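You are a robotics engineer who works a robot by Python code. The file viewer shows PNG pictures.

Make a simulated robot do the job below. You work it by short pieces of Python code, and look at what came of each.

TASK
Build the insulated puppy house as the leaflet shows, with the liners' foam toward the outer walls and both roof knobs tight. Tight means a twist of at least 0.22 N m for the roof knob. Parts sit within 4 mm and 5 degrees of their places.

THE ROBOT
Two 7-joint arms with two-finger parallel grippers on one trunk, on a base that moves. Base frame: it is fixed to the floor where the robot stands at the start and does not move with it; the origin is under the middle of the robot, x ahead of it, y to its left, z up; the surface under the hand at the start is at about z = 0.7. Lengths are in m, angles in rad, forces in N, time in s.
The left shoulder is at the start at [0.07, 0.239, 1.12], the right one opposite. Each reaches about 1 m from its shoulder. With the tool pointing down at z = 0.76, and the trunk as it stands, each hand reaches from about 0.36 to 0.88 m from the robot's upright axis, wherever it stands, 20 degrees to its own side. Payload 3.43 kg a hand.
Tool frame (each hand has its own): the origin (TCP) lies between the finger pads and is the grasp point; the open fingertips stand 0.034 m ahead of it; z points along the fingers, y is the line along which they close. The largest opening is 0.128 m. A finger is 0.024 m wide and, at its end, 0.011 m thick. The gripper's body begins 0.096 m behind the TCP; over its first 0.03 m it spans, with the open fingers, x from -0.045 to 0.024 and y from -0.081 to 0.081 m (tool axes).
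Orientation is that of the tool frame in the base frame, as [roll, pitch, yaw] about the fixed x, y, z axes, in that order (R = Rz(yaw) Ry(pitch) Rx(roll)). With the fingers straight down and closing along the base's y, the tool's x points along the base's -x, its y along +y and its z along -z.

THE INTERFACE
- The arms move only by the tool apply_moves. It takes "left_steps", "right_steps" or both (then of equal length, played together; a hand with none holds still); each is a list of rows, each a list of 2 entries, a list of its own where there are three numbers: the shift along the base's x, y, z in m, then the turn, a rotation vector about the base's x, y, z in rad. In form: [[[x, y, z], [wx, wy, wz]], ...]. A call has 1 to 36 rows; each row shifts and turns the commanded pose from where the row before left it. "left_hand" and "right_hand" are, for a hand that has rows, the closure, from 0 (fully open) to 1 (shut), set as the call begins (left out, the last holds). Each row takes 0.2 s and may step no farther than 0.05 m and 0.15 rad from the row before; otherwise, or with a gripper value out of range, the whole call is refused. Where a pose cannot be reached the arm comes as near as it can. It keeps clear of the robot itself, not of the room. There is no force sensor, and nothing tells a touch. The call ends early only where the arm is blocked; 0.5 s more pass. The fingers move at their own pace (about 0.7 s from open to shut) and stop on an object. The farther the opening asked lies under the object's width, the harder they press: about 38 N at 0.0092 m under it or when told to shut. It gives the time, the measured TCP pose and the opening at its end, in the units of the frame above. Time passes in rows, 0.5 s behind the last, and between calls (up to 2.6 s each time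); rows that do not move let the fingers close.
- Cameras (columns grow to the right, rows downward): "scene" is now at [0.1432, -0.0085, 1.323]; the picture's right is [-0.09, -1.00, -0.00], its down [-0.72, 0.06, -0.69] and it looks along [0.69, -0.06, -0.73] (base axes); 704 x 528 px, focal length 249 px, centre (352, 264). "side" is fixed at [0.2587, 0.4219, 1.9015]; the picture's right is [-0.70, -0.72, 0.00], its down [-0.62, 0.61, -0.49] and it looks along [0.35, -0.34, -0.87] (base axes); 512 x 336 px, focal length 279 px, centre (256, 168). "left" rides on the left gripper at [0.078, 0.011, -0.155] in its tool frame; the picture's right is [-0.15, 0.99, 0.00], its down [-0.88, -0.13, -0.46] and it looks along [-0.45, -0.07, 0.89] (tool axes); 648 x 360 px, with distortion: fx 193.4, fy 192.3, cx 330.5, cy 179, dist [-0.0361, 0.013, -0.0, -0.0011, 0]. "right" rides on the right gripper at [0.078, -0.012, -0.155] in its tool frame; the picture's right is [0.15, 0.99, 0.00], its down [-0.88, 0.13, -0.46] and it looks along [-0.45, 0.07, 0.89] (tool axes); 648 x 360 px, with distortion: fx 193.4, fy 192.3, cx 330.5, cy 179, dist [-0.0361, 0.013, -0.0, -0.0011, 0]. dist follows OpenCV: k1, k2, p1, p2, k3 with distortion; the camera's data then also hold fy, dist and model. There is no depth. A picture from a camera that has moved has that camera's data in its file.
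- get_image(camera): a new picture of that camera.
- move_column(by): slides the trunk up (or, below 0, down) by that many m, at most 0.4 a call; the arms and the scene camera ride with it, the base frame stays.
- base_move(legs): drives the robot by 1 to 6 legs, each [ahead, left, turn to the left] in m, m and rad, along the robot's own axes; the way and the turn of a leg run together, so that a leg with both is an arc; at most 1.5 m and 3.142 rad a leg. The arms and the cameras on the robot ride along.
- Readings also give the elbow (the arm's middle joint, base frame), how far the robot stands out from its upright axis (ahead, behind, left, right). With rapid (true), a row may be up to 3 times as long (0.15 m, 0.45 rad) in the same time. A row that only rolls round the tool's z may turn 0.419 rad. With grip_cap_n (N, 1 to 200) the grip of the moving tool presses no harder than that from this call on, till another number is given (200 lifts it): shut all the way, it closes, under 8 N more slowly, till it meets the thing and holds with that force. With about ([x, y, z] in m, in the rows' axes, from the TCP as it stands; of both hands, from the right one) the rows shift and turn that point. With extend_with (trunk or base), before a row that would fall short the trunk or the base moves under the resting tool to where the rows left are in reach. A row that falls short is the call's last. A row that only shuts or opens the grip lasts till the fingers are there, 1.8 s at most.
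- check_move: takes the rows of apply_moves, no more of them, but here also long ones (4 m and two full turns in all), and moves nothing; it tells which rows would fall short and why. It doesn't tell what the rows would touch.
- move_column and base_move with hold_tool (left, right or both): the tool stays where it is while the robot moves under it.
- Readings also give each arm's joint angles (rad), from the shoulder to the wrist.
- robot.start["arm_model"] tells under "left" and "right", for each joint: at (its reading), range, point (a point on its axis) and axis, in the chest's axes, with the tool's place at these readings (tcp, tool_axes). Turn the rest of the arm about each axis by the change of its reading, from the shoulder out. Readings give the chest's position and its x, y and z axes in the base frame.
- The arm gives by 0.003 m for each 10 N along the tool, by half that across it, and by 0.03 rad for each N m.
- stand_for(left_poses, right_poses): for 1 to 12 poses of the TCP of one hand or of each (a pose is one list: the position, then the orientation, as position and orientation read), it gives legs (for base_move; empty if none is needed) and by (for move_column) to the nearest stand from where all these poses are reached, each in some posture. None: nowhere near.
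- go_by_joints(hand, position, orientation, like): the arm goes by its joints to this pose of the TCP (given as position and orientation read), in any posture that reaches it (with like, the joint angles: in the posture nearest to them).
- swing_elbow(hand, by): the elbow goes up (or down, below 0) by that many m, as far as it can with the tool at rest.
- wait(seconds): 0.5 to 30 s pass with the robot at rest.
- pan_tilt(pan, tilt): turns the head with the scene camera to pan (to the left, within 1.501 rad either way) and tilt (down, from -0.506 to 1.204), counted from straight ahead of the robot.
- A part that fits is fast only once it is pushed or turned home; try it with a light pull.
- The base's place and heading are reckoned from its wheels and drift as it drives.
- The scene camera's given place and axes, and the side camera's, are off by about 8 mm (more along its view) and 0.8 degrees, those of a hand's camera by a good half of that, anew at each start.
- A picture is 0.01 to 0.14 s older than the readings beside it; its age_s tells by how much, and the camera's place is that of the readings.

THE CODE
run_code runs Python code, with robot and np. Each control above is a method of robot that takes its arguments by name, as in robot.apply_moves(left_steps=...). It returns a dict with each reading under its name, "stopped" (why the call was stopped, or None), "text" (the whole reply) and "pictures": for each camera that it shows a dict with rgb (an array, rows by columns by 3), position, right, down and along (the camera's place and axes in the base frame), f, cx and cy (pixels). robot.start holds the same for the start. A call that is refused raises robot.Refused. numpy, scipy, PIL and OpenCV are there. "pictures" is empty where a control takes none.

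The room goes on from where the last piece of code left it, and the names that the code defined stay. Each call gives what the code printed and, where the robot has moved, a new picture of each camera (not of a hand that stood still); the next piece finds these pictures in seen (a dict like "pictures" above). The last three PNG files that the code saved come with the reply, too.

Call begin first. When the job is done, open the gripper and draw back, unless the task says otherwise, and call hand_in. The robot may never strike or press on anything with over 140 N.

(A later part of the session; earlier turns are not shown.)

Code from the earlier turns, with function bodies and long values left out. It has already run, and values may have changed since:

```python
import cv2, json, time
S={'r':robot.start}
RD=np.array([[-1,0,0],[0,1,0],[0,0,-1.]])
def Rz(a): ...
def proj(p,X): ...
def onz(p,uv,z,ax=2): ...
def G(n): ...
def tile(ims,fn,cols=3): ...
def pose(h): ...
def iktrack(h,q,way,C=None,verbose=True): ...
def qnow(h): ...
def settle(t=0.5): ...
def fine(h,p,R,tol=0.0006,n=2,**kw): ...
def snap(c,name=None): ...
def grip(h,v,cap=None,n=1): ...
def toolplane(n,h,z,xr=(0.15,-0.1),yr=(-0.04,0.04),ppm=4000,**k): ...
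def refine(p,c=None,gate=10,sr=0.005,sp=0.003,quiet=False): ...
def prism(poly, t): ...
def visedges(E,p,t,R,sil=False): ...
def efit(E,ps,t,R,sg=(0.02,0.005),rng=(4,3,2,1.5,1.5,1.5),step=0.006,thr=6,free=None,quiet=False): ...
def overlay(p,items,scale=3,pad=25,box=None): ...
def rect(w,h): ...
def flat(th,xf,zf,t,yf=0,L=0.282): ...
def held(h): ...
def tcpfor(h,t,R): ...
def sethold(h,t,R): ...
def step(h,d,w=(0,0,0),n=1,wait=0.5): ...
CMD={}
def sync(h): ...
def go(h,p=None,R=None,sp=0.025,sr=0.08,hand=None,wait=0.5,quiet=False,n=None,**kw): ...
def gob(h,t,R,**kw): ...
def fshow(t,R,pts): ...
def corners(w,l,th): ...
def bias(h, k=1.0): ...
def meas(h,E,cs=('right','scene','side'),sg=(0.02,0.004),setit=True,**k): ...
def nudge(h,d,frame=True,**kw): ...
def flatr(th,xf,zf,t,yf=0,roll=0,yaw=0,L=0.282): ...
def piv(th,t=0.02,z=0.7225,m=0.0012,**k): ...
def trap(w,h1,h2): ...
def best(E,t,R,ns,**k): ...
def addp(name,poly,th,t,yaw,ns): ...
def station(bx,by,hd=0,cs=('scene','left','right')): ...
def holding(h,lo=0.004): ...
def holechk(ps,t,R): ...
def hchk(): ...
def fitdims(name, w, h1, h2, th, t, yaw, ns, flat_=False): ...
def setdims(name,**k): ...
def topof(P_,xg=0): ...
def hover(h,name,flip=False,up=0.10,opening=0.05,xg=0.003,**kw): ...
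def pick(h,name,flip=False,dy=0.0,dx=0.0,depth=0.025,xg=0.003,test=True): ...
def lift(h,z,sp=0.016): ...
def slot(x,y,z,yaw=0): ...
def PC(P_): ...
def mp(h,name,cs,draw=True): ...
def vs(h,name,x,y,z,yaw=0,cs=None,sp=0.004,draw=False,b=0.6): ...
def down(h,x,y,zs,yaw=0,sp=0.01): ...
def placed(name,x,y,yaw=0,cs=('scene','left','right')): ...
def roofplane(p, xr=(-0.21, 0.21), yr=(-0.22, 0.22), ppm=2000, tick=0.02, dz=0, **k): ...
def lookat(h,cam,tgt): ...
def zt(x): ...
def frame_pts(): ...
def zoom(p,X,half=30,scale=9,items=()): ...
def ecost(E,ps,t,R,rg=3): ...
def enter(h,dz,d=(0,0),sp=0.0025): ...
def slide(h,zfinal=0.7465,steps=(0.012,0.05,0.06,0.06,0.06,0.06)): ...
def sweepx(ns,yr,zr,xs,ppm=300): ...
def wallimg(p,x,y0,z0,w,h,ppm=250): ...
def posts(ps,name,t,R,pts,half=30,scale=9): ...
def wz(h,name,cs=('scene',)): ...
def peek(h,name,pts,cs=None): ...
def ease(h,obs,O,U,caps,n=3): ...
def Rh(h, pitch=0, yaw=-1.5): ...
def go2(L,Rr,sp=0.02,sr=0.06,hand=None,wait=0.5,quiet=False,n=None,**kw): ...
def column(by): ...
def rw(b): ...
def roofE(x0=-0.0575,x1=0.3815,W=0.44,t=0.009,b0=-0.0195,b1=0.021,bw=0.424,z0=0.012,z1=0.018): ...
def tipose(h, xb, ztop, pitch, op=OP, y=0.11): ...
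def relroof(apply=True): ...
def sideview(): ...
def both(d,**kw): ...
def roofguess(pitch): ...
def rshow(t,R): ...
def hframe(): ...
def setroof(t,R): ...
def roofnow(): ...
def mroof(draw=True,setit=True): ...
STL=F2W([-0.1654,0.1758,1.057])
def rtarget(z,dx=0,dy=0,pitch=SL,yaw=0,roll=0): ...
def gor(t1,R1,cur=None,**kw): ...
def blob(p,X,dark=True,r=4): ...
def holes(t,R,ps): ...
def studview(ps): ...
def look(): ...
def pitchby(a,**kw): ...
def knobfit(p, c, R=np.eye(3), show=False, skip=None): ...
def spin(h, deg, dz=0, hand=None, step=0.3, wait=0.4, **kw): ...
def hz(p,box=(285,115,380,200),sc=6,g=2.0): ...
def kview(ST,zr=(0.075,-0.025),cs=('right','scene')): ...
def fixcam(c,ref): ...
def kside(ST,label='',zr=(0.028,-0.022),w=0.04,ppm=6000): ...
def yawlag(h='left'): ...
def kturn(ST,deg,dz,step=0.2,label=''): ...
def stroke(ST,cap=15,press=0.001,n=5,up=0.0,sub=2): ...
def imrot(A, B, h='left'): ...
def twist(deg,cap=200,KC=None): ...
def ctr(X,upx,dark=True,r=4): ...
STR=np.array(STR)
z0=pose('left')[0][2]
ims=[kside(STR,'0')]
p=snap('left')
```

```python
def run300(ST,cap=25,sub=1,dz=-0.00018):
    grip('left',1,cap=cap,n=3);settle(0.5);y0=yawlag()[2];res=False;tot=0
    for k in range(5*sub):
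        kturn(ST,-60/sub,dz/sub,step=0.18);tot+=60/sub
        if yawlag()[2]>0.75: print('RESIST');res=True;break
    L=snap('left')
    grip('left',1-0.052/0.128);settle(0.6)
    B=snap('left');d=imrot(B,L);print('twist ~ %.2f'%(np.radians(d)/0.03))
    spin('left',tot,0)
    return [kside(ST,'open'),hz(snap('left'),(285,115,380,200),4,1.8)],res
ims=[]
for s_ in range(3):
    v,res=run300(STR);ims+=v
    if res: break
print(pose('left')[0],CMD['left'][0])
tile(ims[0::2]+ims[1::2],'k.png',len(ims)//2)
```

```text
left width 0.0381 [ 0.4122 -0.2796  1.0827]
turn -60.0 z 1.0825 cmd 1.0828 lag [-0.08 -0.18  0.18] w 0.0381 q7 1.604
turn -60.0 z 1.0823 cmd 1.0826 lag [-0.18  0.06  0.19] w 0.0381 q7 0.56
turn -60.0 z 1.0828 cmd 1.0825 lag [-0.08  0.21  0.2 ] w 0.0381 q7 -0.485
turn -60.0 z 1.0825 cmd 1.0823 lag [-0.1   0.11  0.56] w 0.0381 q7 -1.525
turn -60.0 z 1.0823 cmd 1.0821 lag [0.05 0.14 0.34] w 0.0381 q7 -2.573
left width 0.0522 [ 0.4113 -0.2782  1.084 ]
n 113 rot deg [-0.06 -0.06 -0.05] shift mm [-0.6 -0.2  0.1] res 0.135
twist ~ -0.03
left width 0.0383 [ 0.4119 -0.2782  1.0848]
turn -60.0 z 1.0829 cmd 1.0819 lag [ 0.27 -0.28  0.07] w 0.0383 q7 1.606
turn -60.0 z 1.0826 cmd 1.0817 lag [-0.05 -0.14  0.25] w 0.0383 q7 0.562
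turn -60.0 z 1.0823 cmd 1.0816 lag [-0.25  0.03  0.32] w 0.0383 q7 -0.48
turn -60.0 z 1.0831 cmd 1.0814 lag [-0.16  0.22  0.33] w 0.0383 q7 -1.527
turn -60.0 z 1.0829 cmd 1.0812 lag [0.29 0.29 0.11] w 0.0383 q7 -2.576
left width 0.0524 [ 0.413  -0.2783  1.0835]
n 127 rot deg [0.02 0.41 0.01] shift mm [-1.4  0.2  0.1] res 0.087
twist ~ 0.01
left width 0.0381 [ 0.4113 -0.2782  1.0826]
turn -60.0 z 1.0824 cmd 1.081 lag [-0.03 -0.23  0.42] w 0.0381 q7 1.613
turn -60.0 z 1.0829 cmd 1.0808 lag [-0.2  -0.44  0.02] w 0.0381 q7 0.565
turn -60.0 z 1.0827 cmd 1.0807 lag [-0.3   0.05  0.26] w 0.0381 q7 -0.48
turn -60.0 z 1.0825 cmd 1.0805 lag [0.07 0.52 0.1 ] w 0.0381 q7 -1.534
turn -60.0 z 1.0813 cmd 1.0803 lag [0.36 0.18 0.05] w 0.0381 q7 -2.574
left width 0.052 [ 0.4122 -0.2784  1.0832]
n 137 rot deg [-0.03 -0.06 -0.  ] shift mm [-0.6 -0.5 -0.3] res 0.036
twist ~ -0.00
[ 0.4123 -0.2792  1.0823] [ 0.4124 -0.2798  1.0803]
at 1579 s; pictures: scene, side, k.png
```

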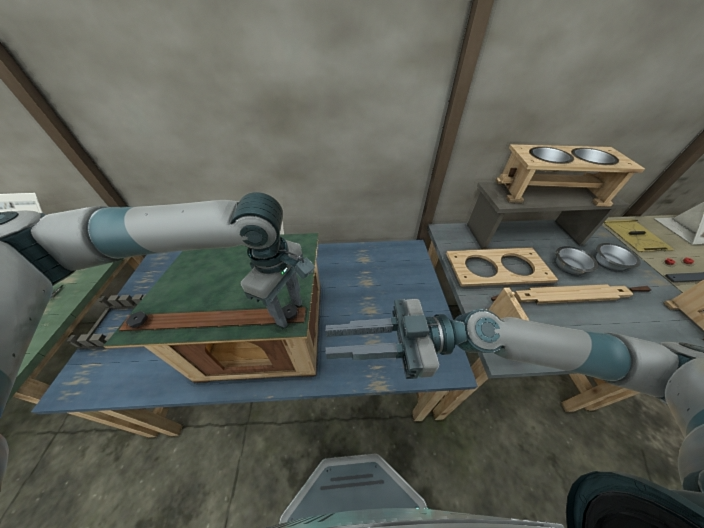

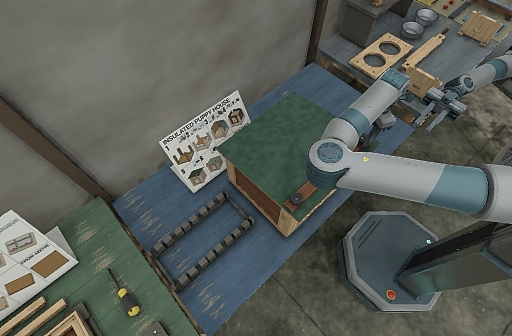

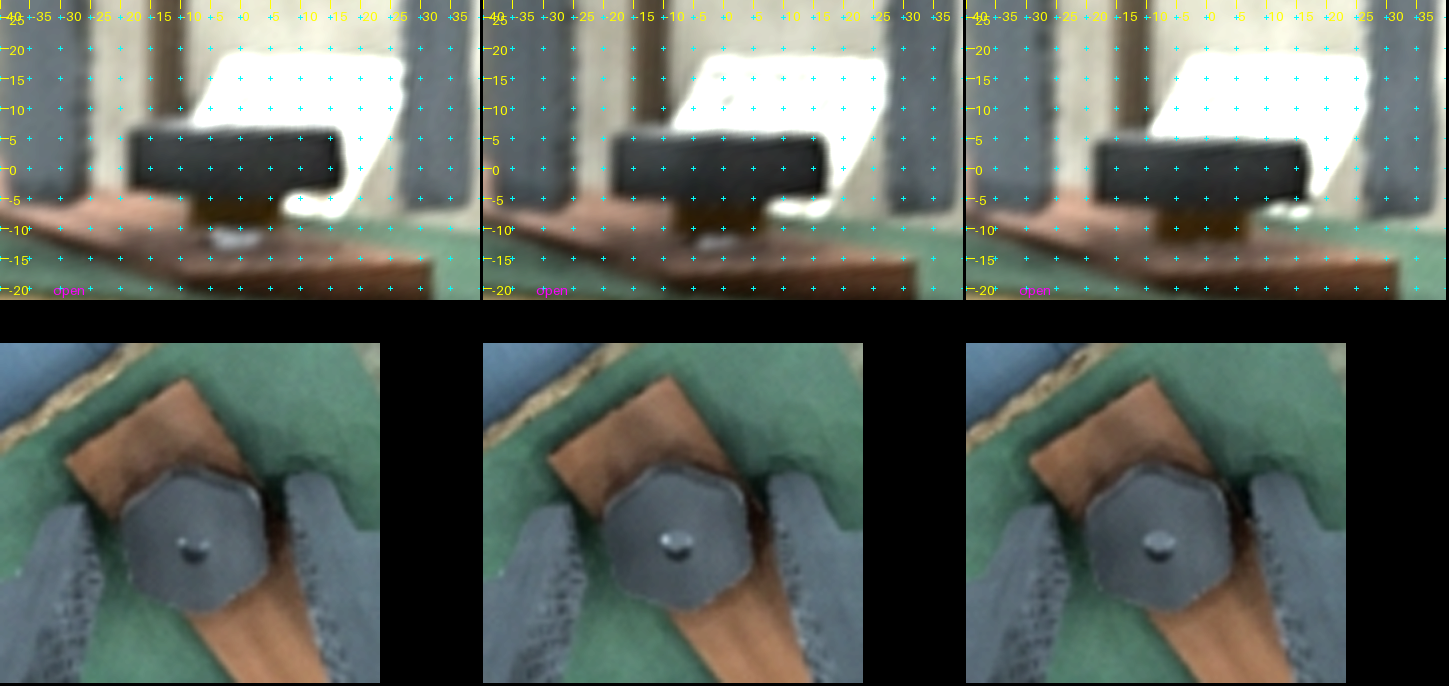

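```python
nudge('left',[0,0,-0.0015],frame=False)
grip('left',1,cap=200,n=3);settle(0.5);res=False;tot=0
for k in range(30):
    kturn(STR,-10,-0.00003,step=0.1);tot+=10
    if yawlag()[2]>0.72: print('RESIST');res=True;break
L=snap('left');v=kside(STR,'loaded')
grip('left',1-0.052/0.128);settle(0.6)
B=snap('left');d=imrot(B,L);print('tot',tot,'twist ~ %.2f'%(np.radians(d)/0.03))
tile([v,hz(L,(285,115,380,200),4,1.8),hz(B,(285,115,380,200),4,1.8)],'k.png',3)
```

```text
left at [ 0.4118 -0.2791  1.0809] err mm [-0.6  0.7  2.1] deg [0.2  0.26 0.24] w 0.052 q [1.421, 0.602, -1.532, 2.169, 1.442, -1.606, 2.648] elb [0.3769, 0.0286, 1.3124]
left width 0.038 [ 0.4111 -0.2783  1.0807]
turn -10 z 1.0807 cmd 1.0788 lag [ 0.27 -0.02  0.5 ] w 0.038 q7 2.48
turn -10 z 1.0807 cmd 1.0787 lag [0.31 0.05 0.24] w 0.038 q7 2.304
turn -10 z 1.0807 cmd 1.0787 lag [0.22 0.14 0.21] w 0.038 q7 2.126
turn -10 z 1.0806 cmd 1.0787 lag [ 0.22 -0.16  0.47] w 0.038 q7 1.957
turn -10 z 1.0806 cmd 1.0786 lag [0.13 0.09 0.5 ] w 0.038 q7 1.785
turn -10 z 1.0806 cmd 1.0786 lag [0.15 0.06 0.59] w 0.038 q7 1.611
turn -10 z 1.0805 cmd 1.0786 lag [0.16 0.09 0.32] w 0.038 q7 1.431
turn -10 z 1.0805 cmd 1.0786 lag [0.32 0.14 0.53] w 0.038 q7 1.265
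turn -10 z 1.0804 cmd 1.0785 lag [0.13 0.06 0.44] w 0.038 q7 1.089
turn -10 z 1.0804 cmd 1.0785 lag [ 0.19 -0.    0.3 ] w 0.038 q7 0.913
turn -10 z 1.0804 cmd 1.0785 lag [-0.02 -0.06  0.33] w 0.038 q7 0.74
turn -10 z 1.0803 cmd 1.0784 lag [0.08 0.09 0.71] w 0.038 q7 0.572
turn -10 z 1.0803 cmd 1.0784 lag [ 0.11 -0.12  0.62] w 0.038 q7 0.398
turn -10 z 1.0803 cmd 1.0784 lag [-0.07 -0.23  0.37] w 0.038 q7 0.223
turn -10 z 1.0802 cmd 1.0783 lag [ 0.06 -0.03  0.28] w 0.038 q7 0.044
turn -10 z 1.0802 cmd 1.0783 lag [-0.08 -0.14  0.48] w 0.038 q7 -0.126
turn -10 z 1.0802 cmd 1.0783 lag [ 0.01 -0.16  0.23] w 0.038 q7 -0.304
turn -10 z 1.0809 cmd 1.0783 lag [-0.07 -0.    0.37] w 0.038 q7 -0.48
turn -10 z 1.0809 cmd 1.0782 lag [-0.13 -0.16  0.29] w 0.038 q7 -0.653
turn -10 z 1.0809 cmd 1.0782 lag [-0.31  0.03  0.49] w 0.038 q7 -0.829
turn -10 z 1.0809 cmd 1.0782 lag [-0.34  0.05  0.41] w 0.038 q7 -1.005
turn -10 z 1.0809 cmd 1.0781 lag [-0.22  0.16  0.5 ] w 0.038 q7 -1.178
turn -10 z 1.0809 cmd 1.0781 lag [-0.09  0.27  0.64] w 0.038 q7 -1.347
turn -10 z 1.0809 cmd 1.0781 lag [-0.22  0.39  0.79] w 0.038 q7 -1.522
RESIST
left width 0.052 [ 0.4117 -0.2784  1.0827]
n 317 rot deg [-0.24 -0.    0.33] shift mm [-0.5  0.9 -2.2] res 0.105
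tot 240 twist ~ 0.19
at 1617 s; pictures: scene, left, side, k.png
```

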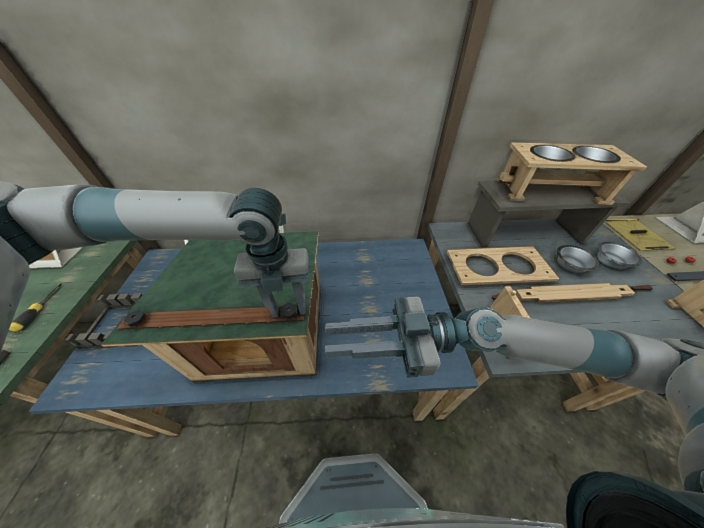

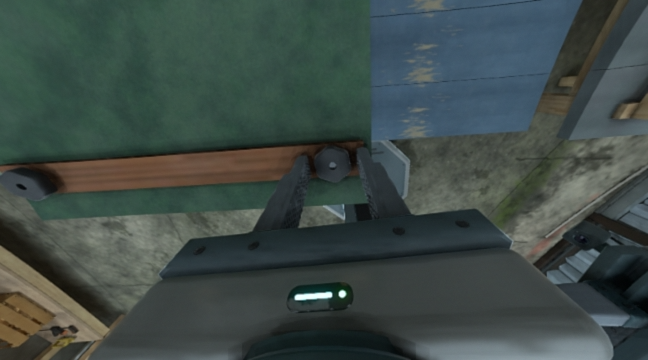

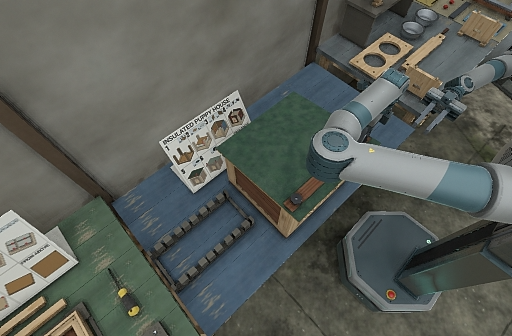

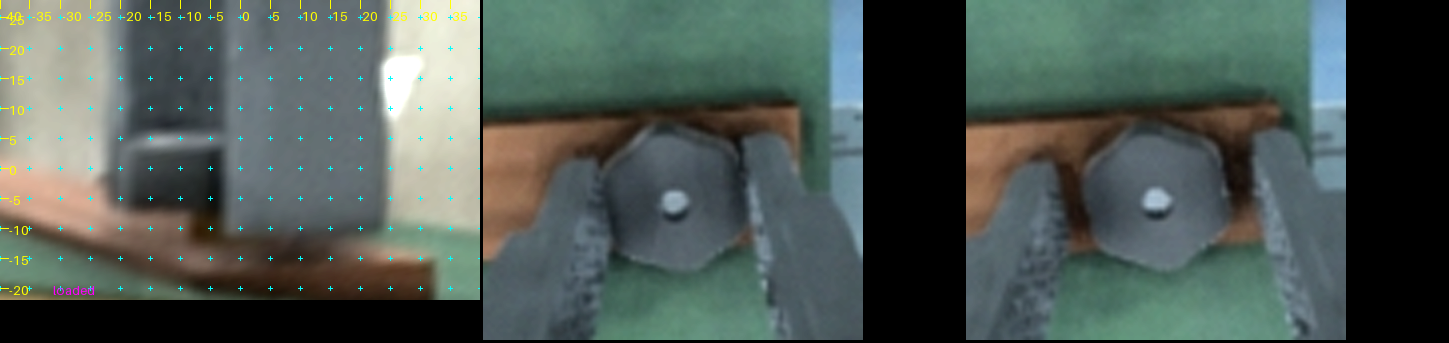

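```python
spin('left',123,0,wait=0);spin('left',-3,0)
nudge('left',[0,0,-0.0012],frame=False)
v=kside(STR,'open')
KC2=[STR[0],STR[1],STR[2]+0.0035]
ims=twist(20,200,KC2)
tile([v]+ims,'k.png',4)
```

```text
left at [ 0.4128 -0.2781  1.0818] err mm [0.4 1.7 4.9] deg [-0.3   0.05  0.48] w 0.052 q [1.506, 0.611, -1.623, 2.175, 1.475, -1.522, 0.564] elb [0.3774, 0.0344, 1.3341]
knob [ 0.4129 -0.2799  1.0605] r 19.3 amp 0.86 lobe at 4.7 deg, flats at 34.7
left width 0.0376 [ 0.4118 -0.2795  1.0812]
left width 0.0521 [ 0.4134 -0.278   1.0822]
n 121 rot deg [0.01 0.4  0.9 ] shift mm [-1.4  0.5  1.1] res 0.153
twist ~ 0.53 N m readings 0.36 0.94 0.48 w 0.0376
knob [ 0.413  -0.2791  1.0605] r 19.9 amp 0.91 lobe at -18.0 deg, flats at 12.0
at 1629 s; pictures: scene, left, side, k.png
```

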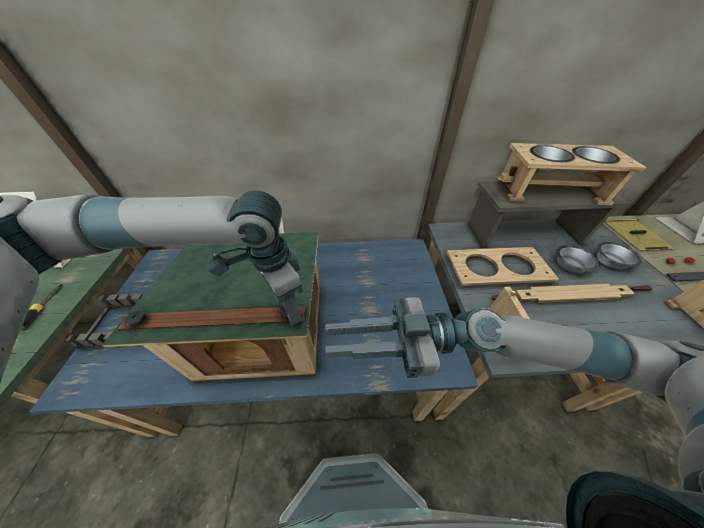

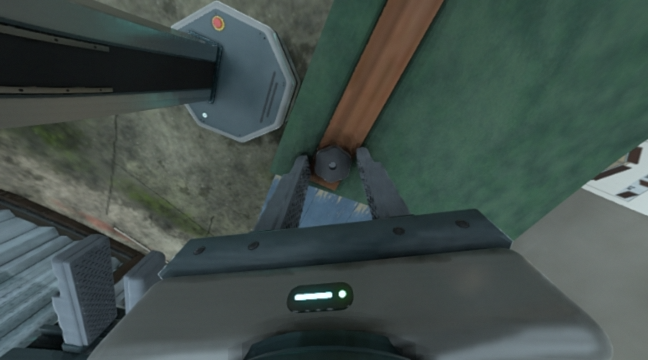

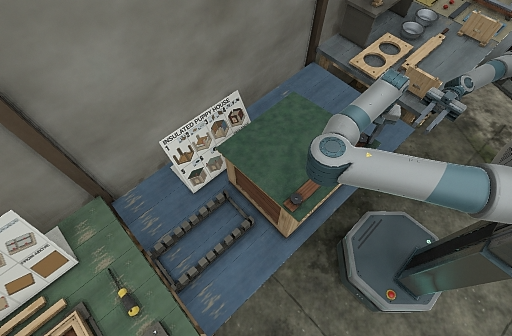

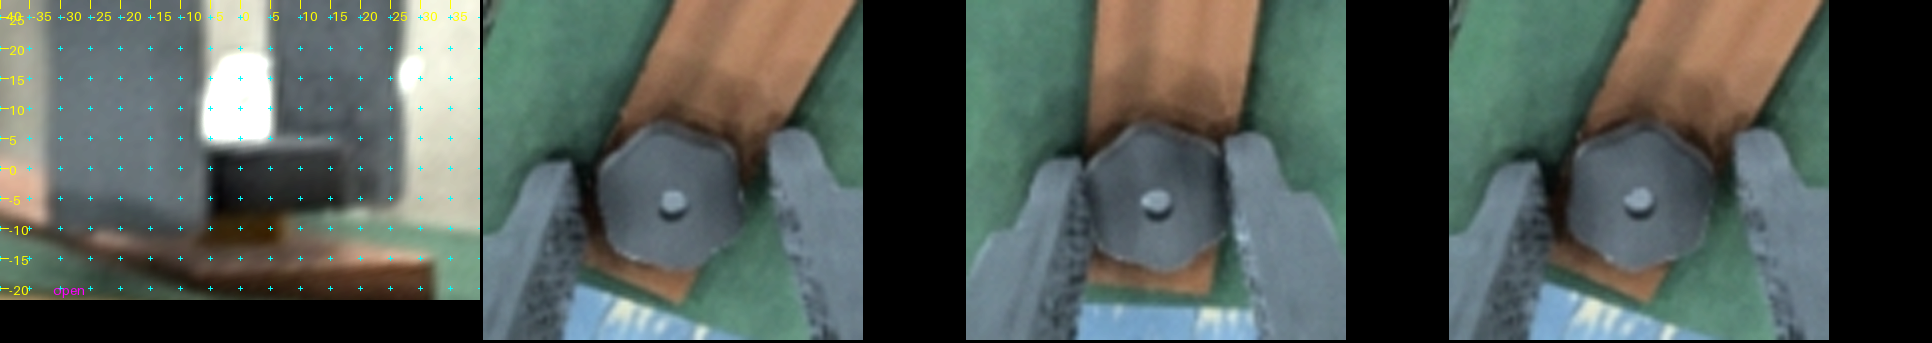

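```python
spin('left',-20,0)
ims=twist(9,200,KC2)
tile(ims,'k.png',3)
```

```text
knob [ 0.4131 -0.2801  1.0605] r 19.9 amp 1.01 lobe at -10.7 deg, flats at 19.3
left width 0.038 [ 0.4117 -0.2795  1.0819]
left width 0.0518 [ 0.41   -0.2786  1.0814]
n 156 rot deg [0.06 0.42 0.73] shift mm [ 1.  -0.4 -0.7] res 0.028
twist ~ 0.42 N m readings 0.6 1.0 0.31 w 0.038
knob [ 0.4125 -0.2792  1.0605] r 20.0 amp 0.72 lobe at -21.8 deg, flats at 8.2
at 1637 s; pictures: scene, left, side, k.png
```

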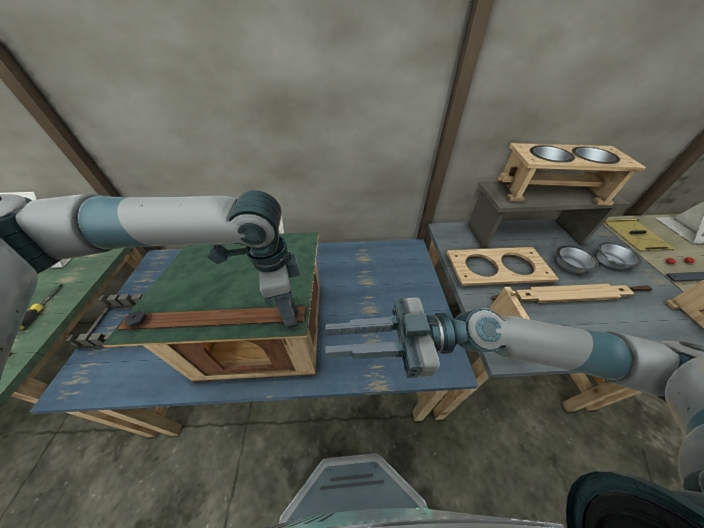

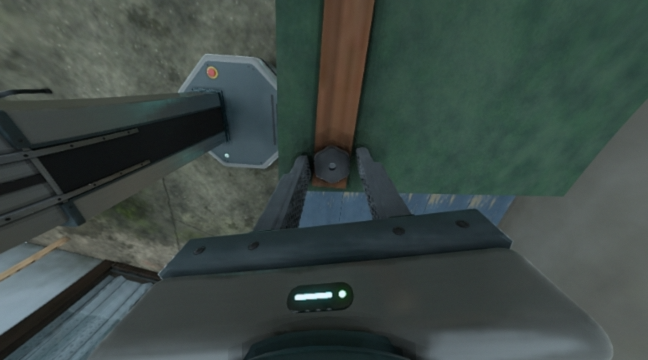

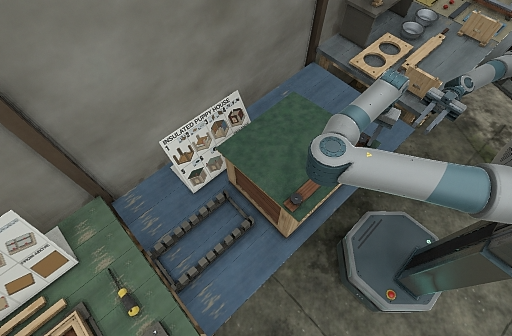

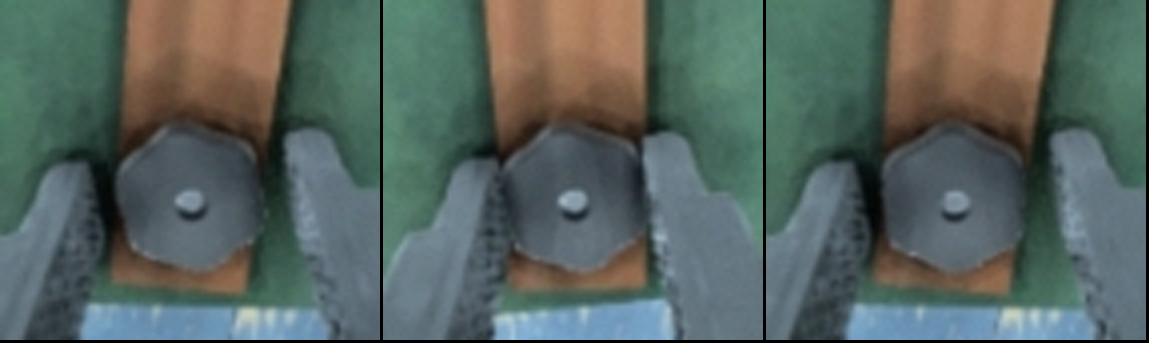

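```python
spin('left',-9,0)
ims=twist(12,200,KC2)
tile(ims,'k.png',3)
```

```text
knob [ 0.4122 -0.2792  1.0605] r 19.9 amp 0.85 lobe at -22.0 deg, flats at 8.0
left width 0.0379 [ 0.4107 -0.2791  1.0812]
left width 0.0518 [ 0.4102 -0.2802  1.0802]
n 373 rot deg [-0.03 -0.01  0.73] shift mm [ 1.7  0.3 -0.4] res 0.263
twist ~ 0.43 N m readings 0.71 1.26 0.63 w 0.0379
knob [ 0.4124 -0.2804  1.0605] r 20.1 amp 0.82 lobe at 26.7 deg, flats at 56.7
at 1644 s; pictures: scene, left, side, k.png
```

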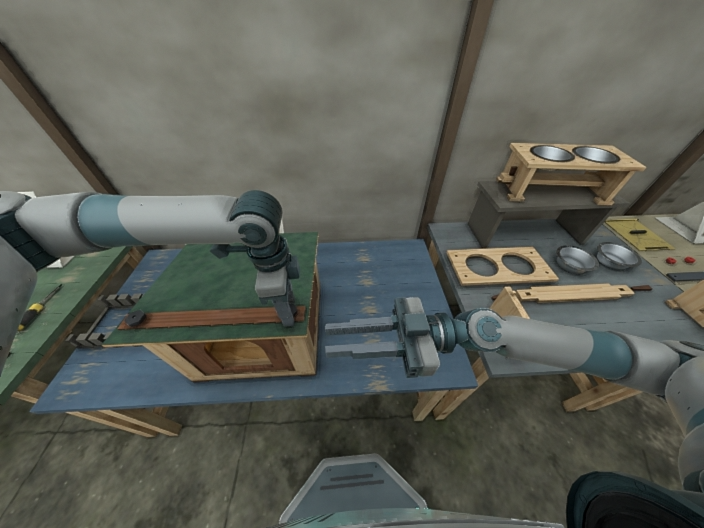

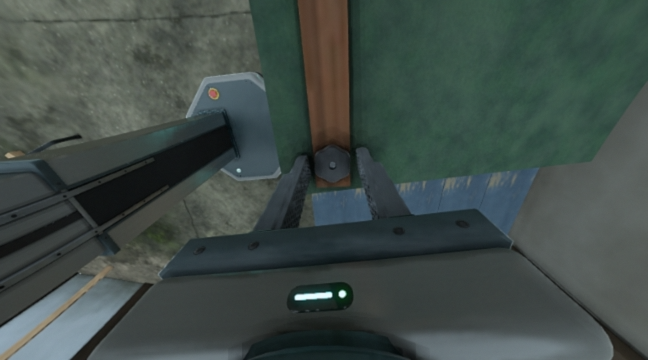

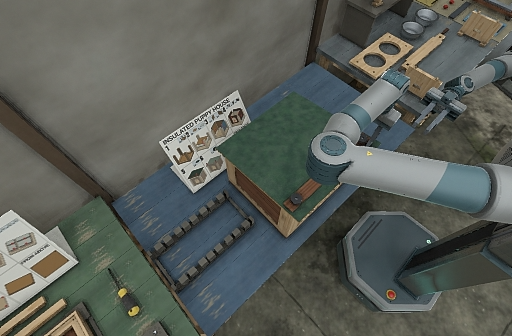

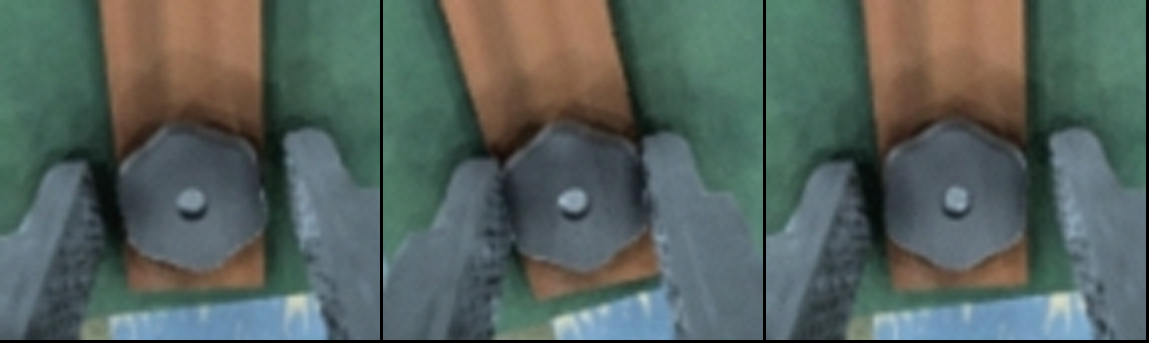

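```python
for deg,wt in [(12,0),(12,0),(20,0)]:
    y0=yawlag()[2]
    spin('left',-deg,0,step=0.06,wait=wt)
    L=snap('left');y1=yawlag()[2]
    grip('left',1-0.052/0.128);settle(0.8)
    B=snap('left');d=imrot(B,L);print('blank',deg,'~ %.2f N m'%(np.radians(d)/0.03),round(y0,2),round(y1,2),round(yawlag()[2],2),'age',L['raw'].get('age_s'))
    spin('left',deg+3,0,step=0.1,wait=0);spin('left',-3,0)
knobfit(snap('left'),KC2)
```

```text
left width 0.0518 [ 0.4115 -0.279   1.0826]
n 377 rot deg [ 0.06 -0.02  0.22] shift mm [ 0.  -0.5  0.5] res 0.316
blank 12 ~ 0.13 N m 0.49 0.34 0.34 age 0.117
left width 0.0518 [ 0.4121 -0.2794  1.0821]
n 400 rot deg [0.02 0.01 0.33] shift mm [ 0.1 -0.1  0.1] res 0.016
blank 12 ~ 0.19 N m 0.6 0.57 0.51 age 0.129
left width 0.0518 [ 0.4125 -0.2797  1.0813]
n 399 rot deg [ 0.09 -0.    0.33] shift mm [-0.1 -0.7 -0.1] res 0.108
blank 20 ~ 0.19 N m 0.6 0.43 0.49 age 0.125
knob [ 0.4134 -0.2805  1.0605] r 20.1 amp 0.97 lobe at 26.4 deg, flats at 56.4
at 1659 s; pictures: scene, side
```

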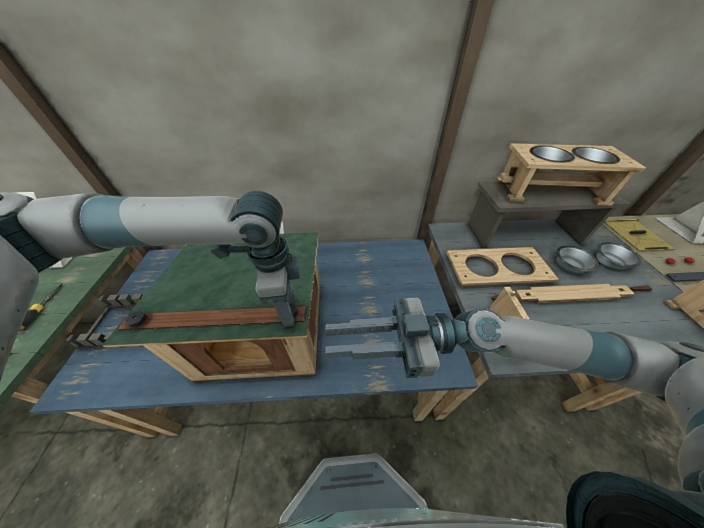

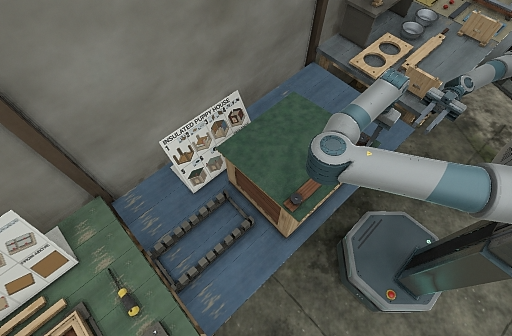

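```python
def twist2(deg,KC):
    A=snap('left');knobfit(A,KC)
    grip('left',1,cap=200,n=3);settle(0.5);y0=yawlag()[2]
    spin('left',-deg,0,step=0.06,wait=0);y1=yawlag()[2]
    settle(0.6);L=snap('left');y2=yawlag()[2];w=S['r']['left_grip_width']
    grip('left',1-0.052/0.128);settle(0.8)
    B=snap('left');d=imrot(B,L);print('settled twist ~ %.2f N m'%(np.radians(d)/0.03),'readings',np.round([y0,y1,y2,yawlag()[2]],2),'w',w)
    knobfit(B,KC)
    return [hz(A,(285,115,380,200),4,1.8),hz(L,(285,115,380,200),4,1.8),hz(B,(285,115,380,200),4,1.8)]
spin('left',-8,0)
ims=twist2(18,KC2)
tile(ims,'k.png',3)
```

```text
knob [ 0.4119 -0.2797  1.0605] r 20.2 amp 0.83 lobe at 23.5 deg, flats at 53.5
left width 0.0376 [ 0.4125 -0.279   1.0815]
left width 0.0522 [ 0.4116 -0.2801  1.0812]
n 314 rot deg [-0.2  -0.04  0.01] shift mm [-0.3  3.   1. ] res 0.547
settled twist ~ 0.00 N m readings [0.69 0.99 0.53 0.53] w 0.0376
knob [ 0.413  -0.2802  1.0605] r 20.3 amp 1.04 lobe at 7.5 deg, flats at 37.5
at 1665 s; pictures: scene, left, side, k.png
```

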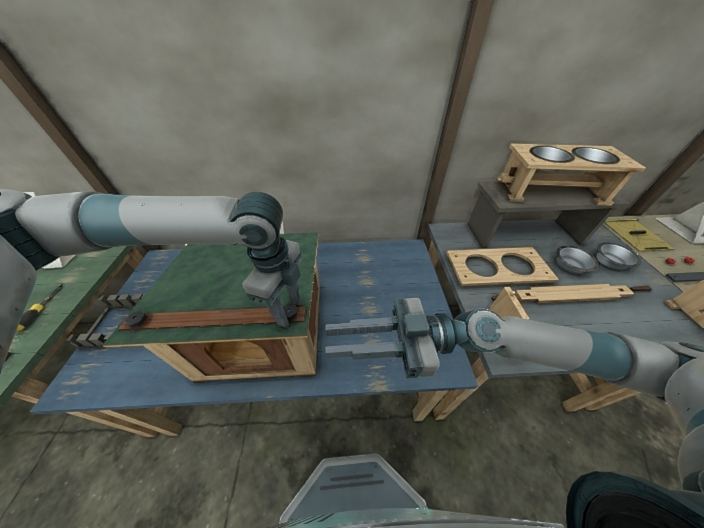

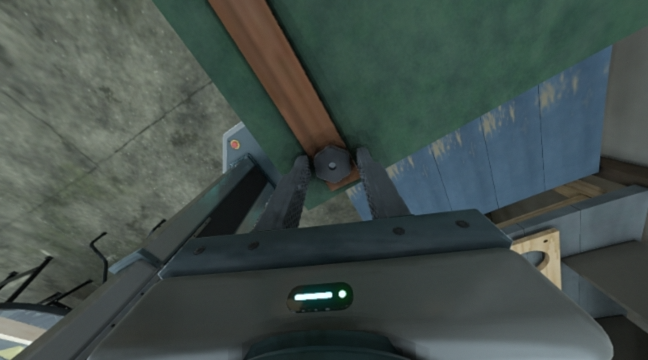

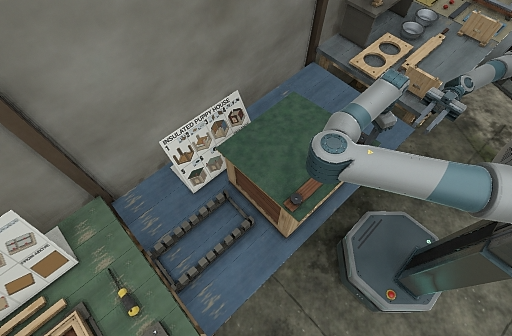

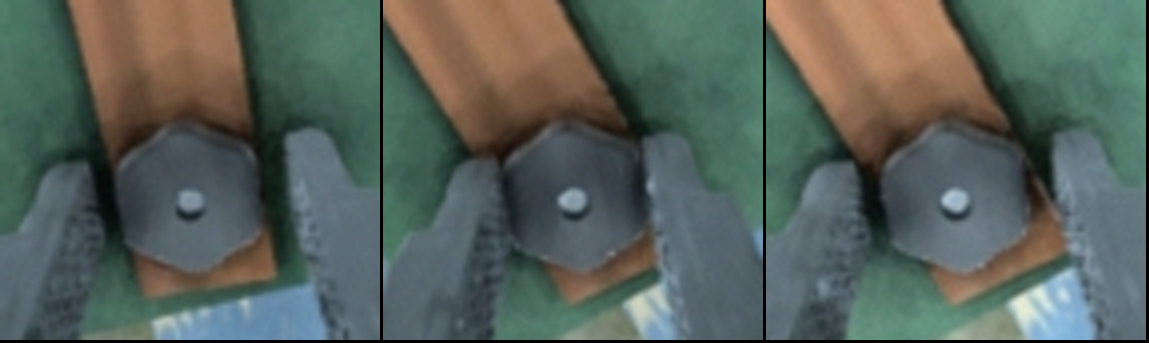

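```python
def relang(p):
    # knob's lobe angle relative to the hand, from the part of its rim that the fingers do not hide
    g=cv2.GaussianBlur(p['rgb'].astype(np.float32),(0,0),0.6);return g
spin('left',183,0,wait=0);spin('left',-3,0)
v=kside(STR,'open');A=snap('left');knobfit(A,KC2)
print('yaw',np.degrees(np.arctan2(*(CMD['left'][1]@RD.T)[[1,0],0])))
grip('left',1,cap=200,n=3);settle(0.5);print('y0',yawlag()[2])
ims=[v,hz(snap('left'),(300,135,366,195),5,1.8)]
for k in range(3):
    spin('left',-20,0,step=0.06,wait=0);y1=yawlag()[2];w1=S['r']['left_grip_width']
    settle(0.6);y2=yawlag()[2];print(k,round(y1,2),round(y2,2),w1,S['r']['left_grip_width'])
    L=snap('left');ims.append(hz(L,(300,135,366,195),5,1.8))
    if y1>1.4: break
grip('left',1-0.052/0.128);settle(0.8)
B=snap('left');d=imrot(B,L);print('settled twist ~ %.2f N m'%(np.radians(d)/0.03),yawlag()[2]);knobfit(B,KC2)
tile(ims+[hz(B,(300,135,366,195),5,1.8)],'k.png',3)
```

```text
knob [ 0.4125 -0.28    1.0605] r 19.7 amp 0.65 lobe at 1.9 deg, flats at 31.9
yaw 67.0000000000002
left width 0.0382 [ 0.4115 -0.2792  1.0824]
y0 0.6209609885742
0 1.03 0.91 0.0371 0.0371
1 1.55 1.09 0.0368 0.0368
left width 0.0525 [ 0.4117 -0.278   1.0807]
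n 186 rot deg [-0.05 -0.04  0.56] shift mm [-0.1  0.9 -0. ] res 0.064
settled twist ~ 0.33 N m 0.3998171353799063
knob [ 0.4118 -0.2801  1.0605] r 19.6 amp 0.77 lobe at -17.6 deg, flats at 12.4
at 1677 s; pictures: scene, left, side, k.png
```

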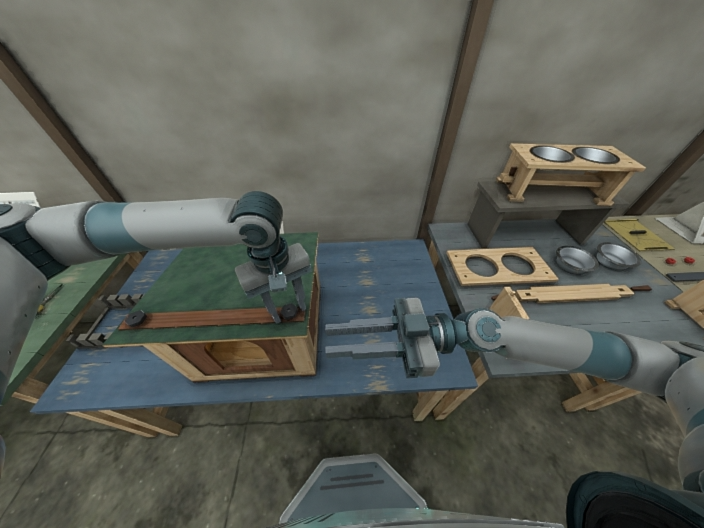

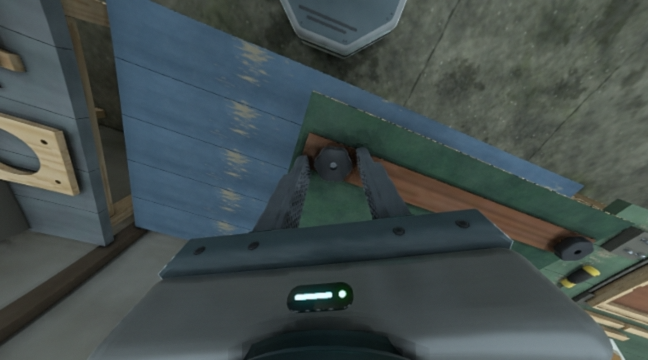

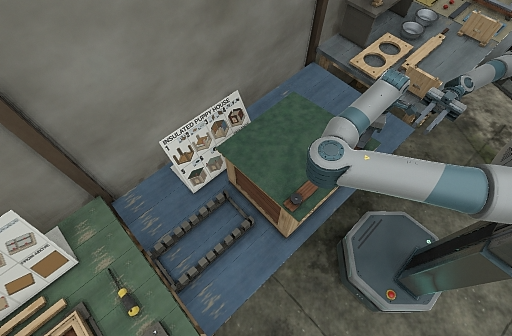

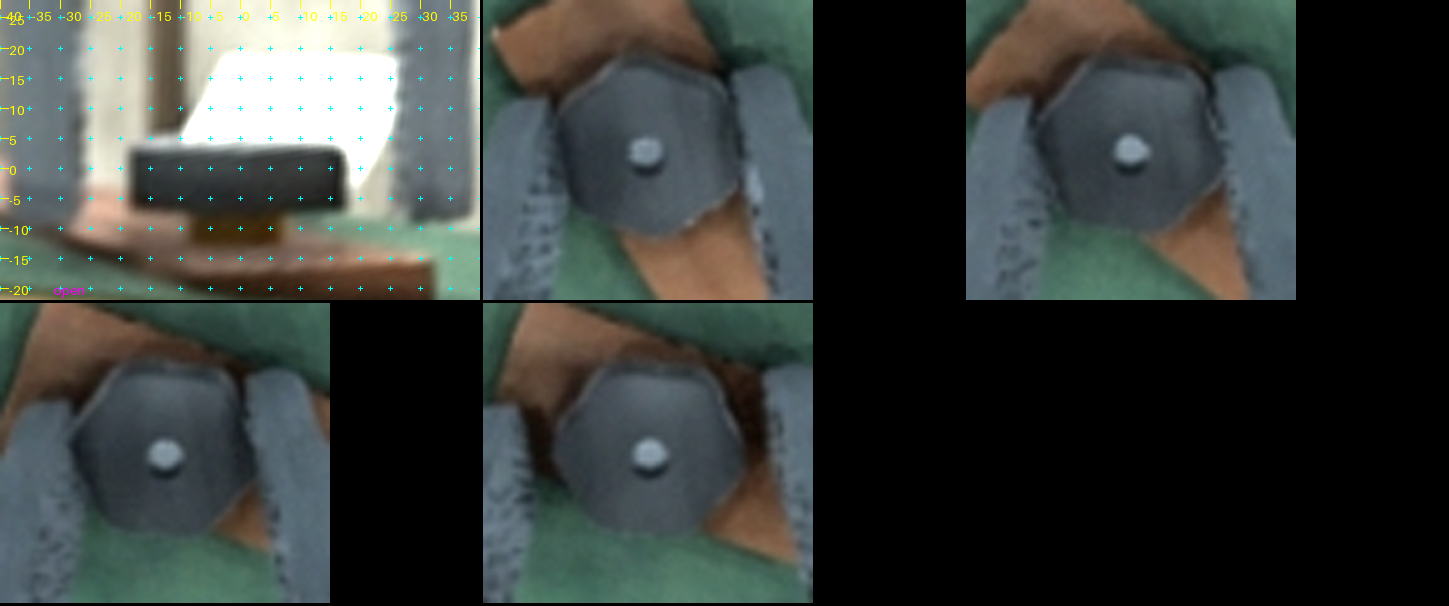

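```python
Rk=CMD['left'][1];sync('left');CMD['left']=(CMD['left'][0],Rk)
nudge('left',[0,0,0.06],frame=False,sp=0.012)
v=kside(STR,'knob 2')
STL=np.array(STL)
o=iktrack('left',qnow('left'),[([STL[0],STL[1],1.14],Rz(54)@RD),([STL[0],STL[1],1.08],Rz(54)@RD),([STL[0],STL[1],1.08],Rz(0)@RD)])
go('left',[STL[0]-0.001,STL[1],1.13],Rz(54)@RD,sp=0.025)
p=snap('left');c,l=knobfit(p,[STL[0],STL[1],1.060])
tile([v,hz(p,(285,115,380,200),5,1.8)],'k.png',2)
```

```text
left at [ 0.4116 -0.2795  1.1412] err mm [-0.1 -1.6  0.3] deg [ 0.24 -0.01  0.57] w 0.0525 q [1.532, 0.6, -1.499, 2.18, 1.571, -1.634, 2.056] elb [0.3789, 0.0274, 1.3585]
left [0.422 0.072 1.14 ] err 0.000 q [ 1.5   1.34 -1.48  1.99  1.57 -1.6   1.59] elbow [0.13 0.25 1.37] wrist [0.42 0.07 1.38]
left [0.422 0.072 1.08 ] err 0.000 q [ 1.41  1.33 -1.54  1.98  1.49 -1.47  1.59] elbow [0.14 0.25 1.35] wrist [0.42 0.07 1.32]
left [0.422 0.072 1.08 ] err 0.000 q [ 1.42  1.33 -1.55  1.98  1.49 -1.47  0.65] elbow [0.14 0.25 1.35] wrist [0.42 0.07 1.32]
left at [0.4202 0.0702 1.1297] err mm [-0.7 -2.1 -0.3] deg [ 0.24 -0.06  0.5 ] w 0.0525 q [1.508, 1.346, -1.504, 2.018, 1.555, -1.58, 1.618] elb [0.143, 0.2314, 1.364]
knob [0.42   0.0717 1.06  ] r 19.4 amp 1.05 lobe at -5.6 deg, flats at 24.4
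at 1684 s; pictures: scene, right, left, side, k.png
```

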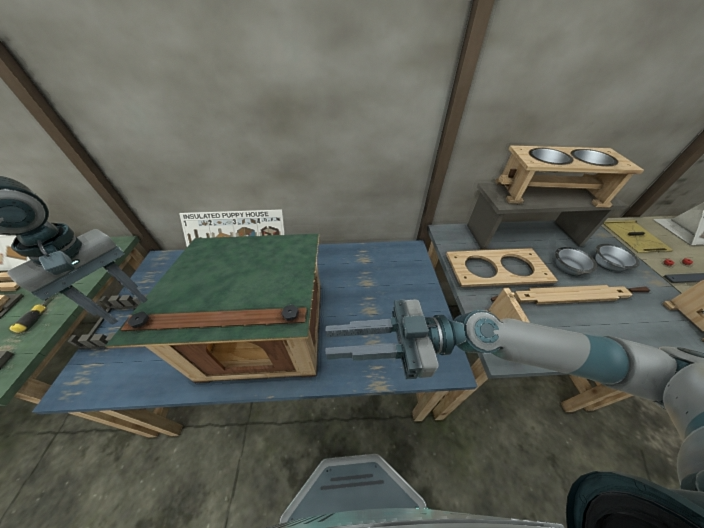

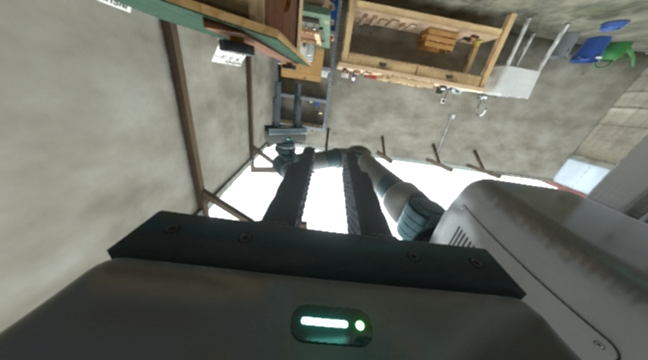

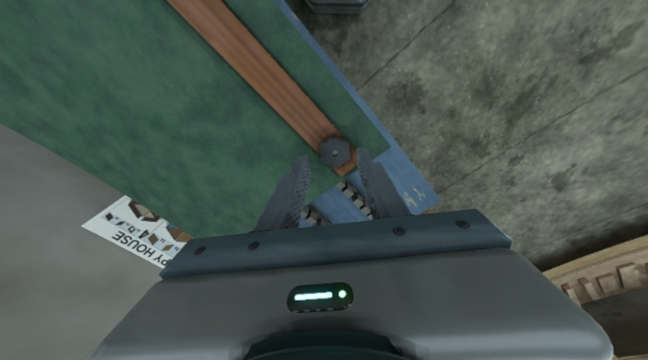

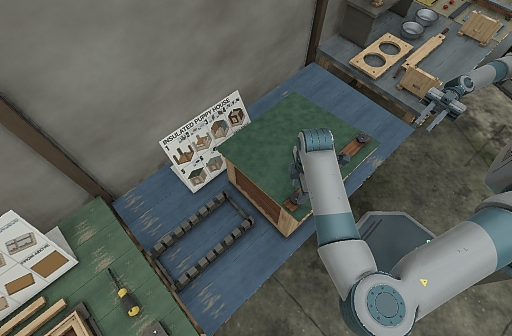

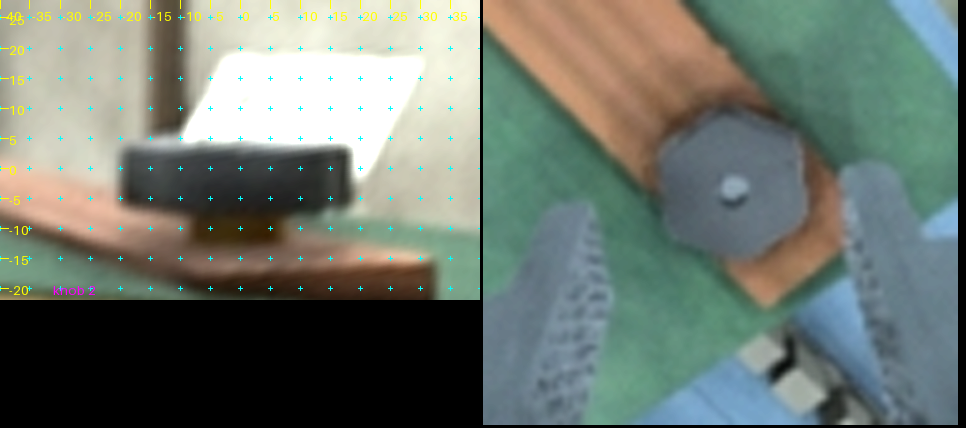

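```python
def kctr(upx,z=1.060):
    p=snap('left');c,l=knobfit(p,[STL[0]-0.001,STL[1],z]);d=c-onz(p,upx,z);print('px',proj(p,c),'shift',np.round(d*1000,1));return p,d
nudge('left',[-0.002,0.001,-0.02],frame=False,sp=0.008)
p,d=kctr((332.95,157.15))
nudge('left',[d[0]*0.7,d[1]*0.7,-0.014],frame=False,sp=0.005)
p1=snap('left')
nudge('left',[0,0,-0.0135],frame=False,sp=0.004)
p,d=kctr((333,165.7))
tile([hz(p1,(285,115,380,200),5,1.8),hz(p,(285,115,380,200),5,1.8)],'k.png',2)
```

```text
left at [0.4179 0.072  1.1099] err mm [-1.  -1.2 -0.1] deg [ 0.24 -0.06  0.5 ] w 0.0525 q [1.471, 1.353, -1.517, 2.016, 1.527, -1.539, 1.613] elb [0.1396, 0.2298, 1.3605]
knob [0.4205 0.0711 1.06  ] r 19.8 amp 0.65 lobe at -8.7 deg, flats at 21.3
px [[331.7839 156.6566]] shift [ 0.6 -1.4  0. ]
left at [0.4178 0.0732 1.0959] err mm [-1.4  0.9 -0.1] deg [ 0.24 -0.06  0.5 ] w 0.0525 q [1.445, 1.351, -1.527, 2.014, 1.506, -1.51, 1.613] elb [0.1358, 0.2325, 1.3577]
left at [0.4173 0.0726 1.0829] err mm [-2.   0.3  0.4] deg [ 0.24 -0.06  0.5 ] w 0.0525 q [1.421, 1.349, -1.536, 2.007, 1.489, -1.482, 1.611] elb [0.14, 0.2332, 1.3495]
knob [0.4213 0.0701 1.06  ] r 20.0 amp 0.47 lobe at -15.7 deg, flats at 14.3
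px [[330.5733 165.4885]] shift [ 1.7 -1.9  0. ]
at 1689 s; pictures: scene, left, side, k.png
```

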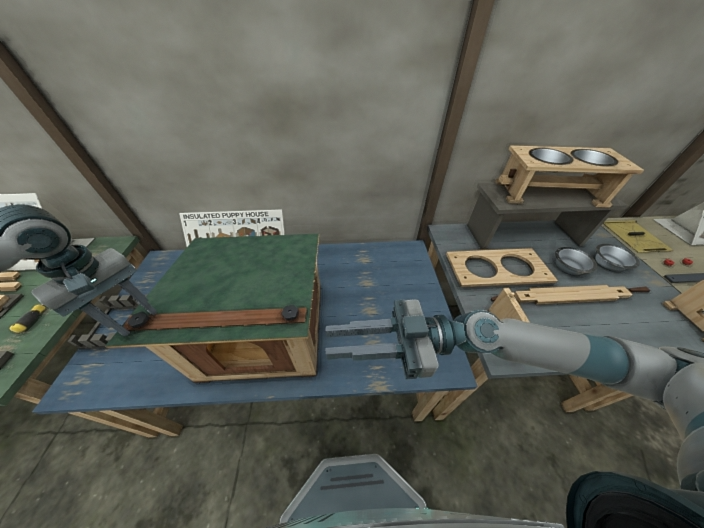

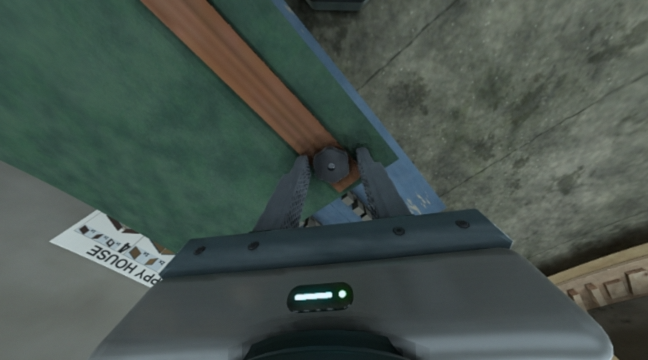

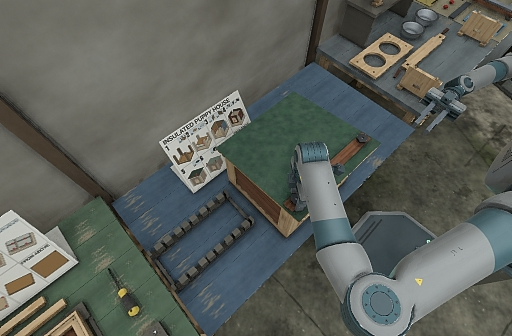

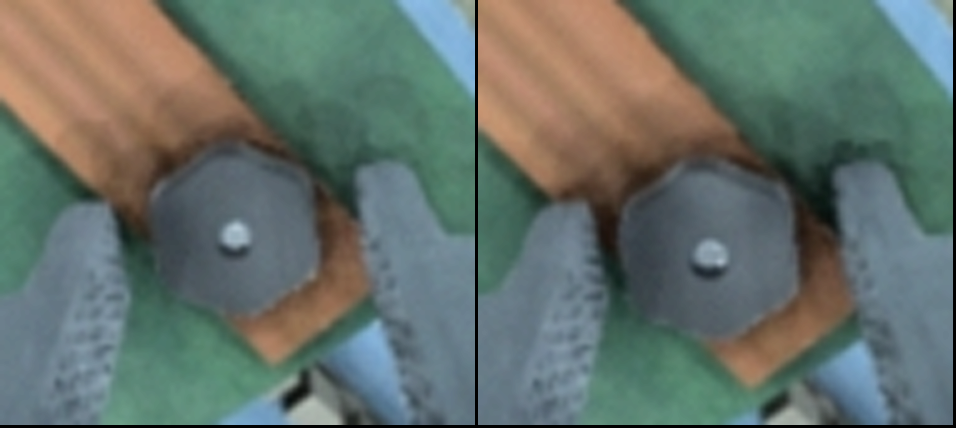

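```python
nudge('left',[0.0012,-0.0012,-0.0005],frame=False)
KC1=[0.421,0.071,1.060]
ims=twist2(12,KC1)
tile(ims,'k.png',3)
```

```text
left at [0.4198 0.0704 1.0809] err mm [-0.7 -0.7 -1.1] deg [ 0.24 -0.06  0.5 ] w 0.0525 q [1.419, 1.346, -1.536, 2.007, 1.485, -1.48, 1.613] elb [0.1428, 0.2319, 1.3488]
knob [0.4204 0.0717 1.06  ] r 20.1 amp 0.62 lobe at -6.5 deg, flats at 23.5
left width 0.0379 [0.4202 0.0702 1.0809]
left width 0.0518 [0.4203 0.07   1.082 ]
n 400 rot deg [ 0.02 -0.09  0.58] shift mm [0.  0.6 0.4] res 0.141
settled twist ~ 0.34 N m readings [0.5  1.27 0.87 0.24] w 0.0379
knob [0.4203 0.0716 1.06  ] r 19.6 amp 0.88 lobe at -20.0 deg, flats at 10.0
at 1695 s; pictures: scene, left, side, k.png
```

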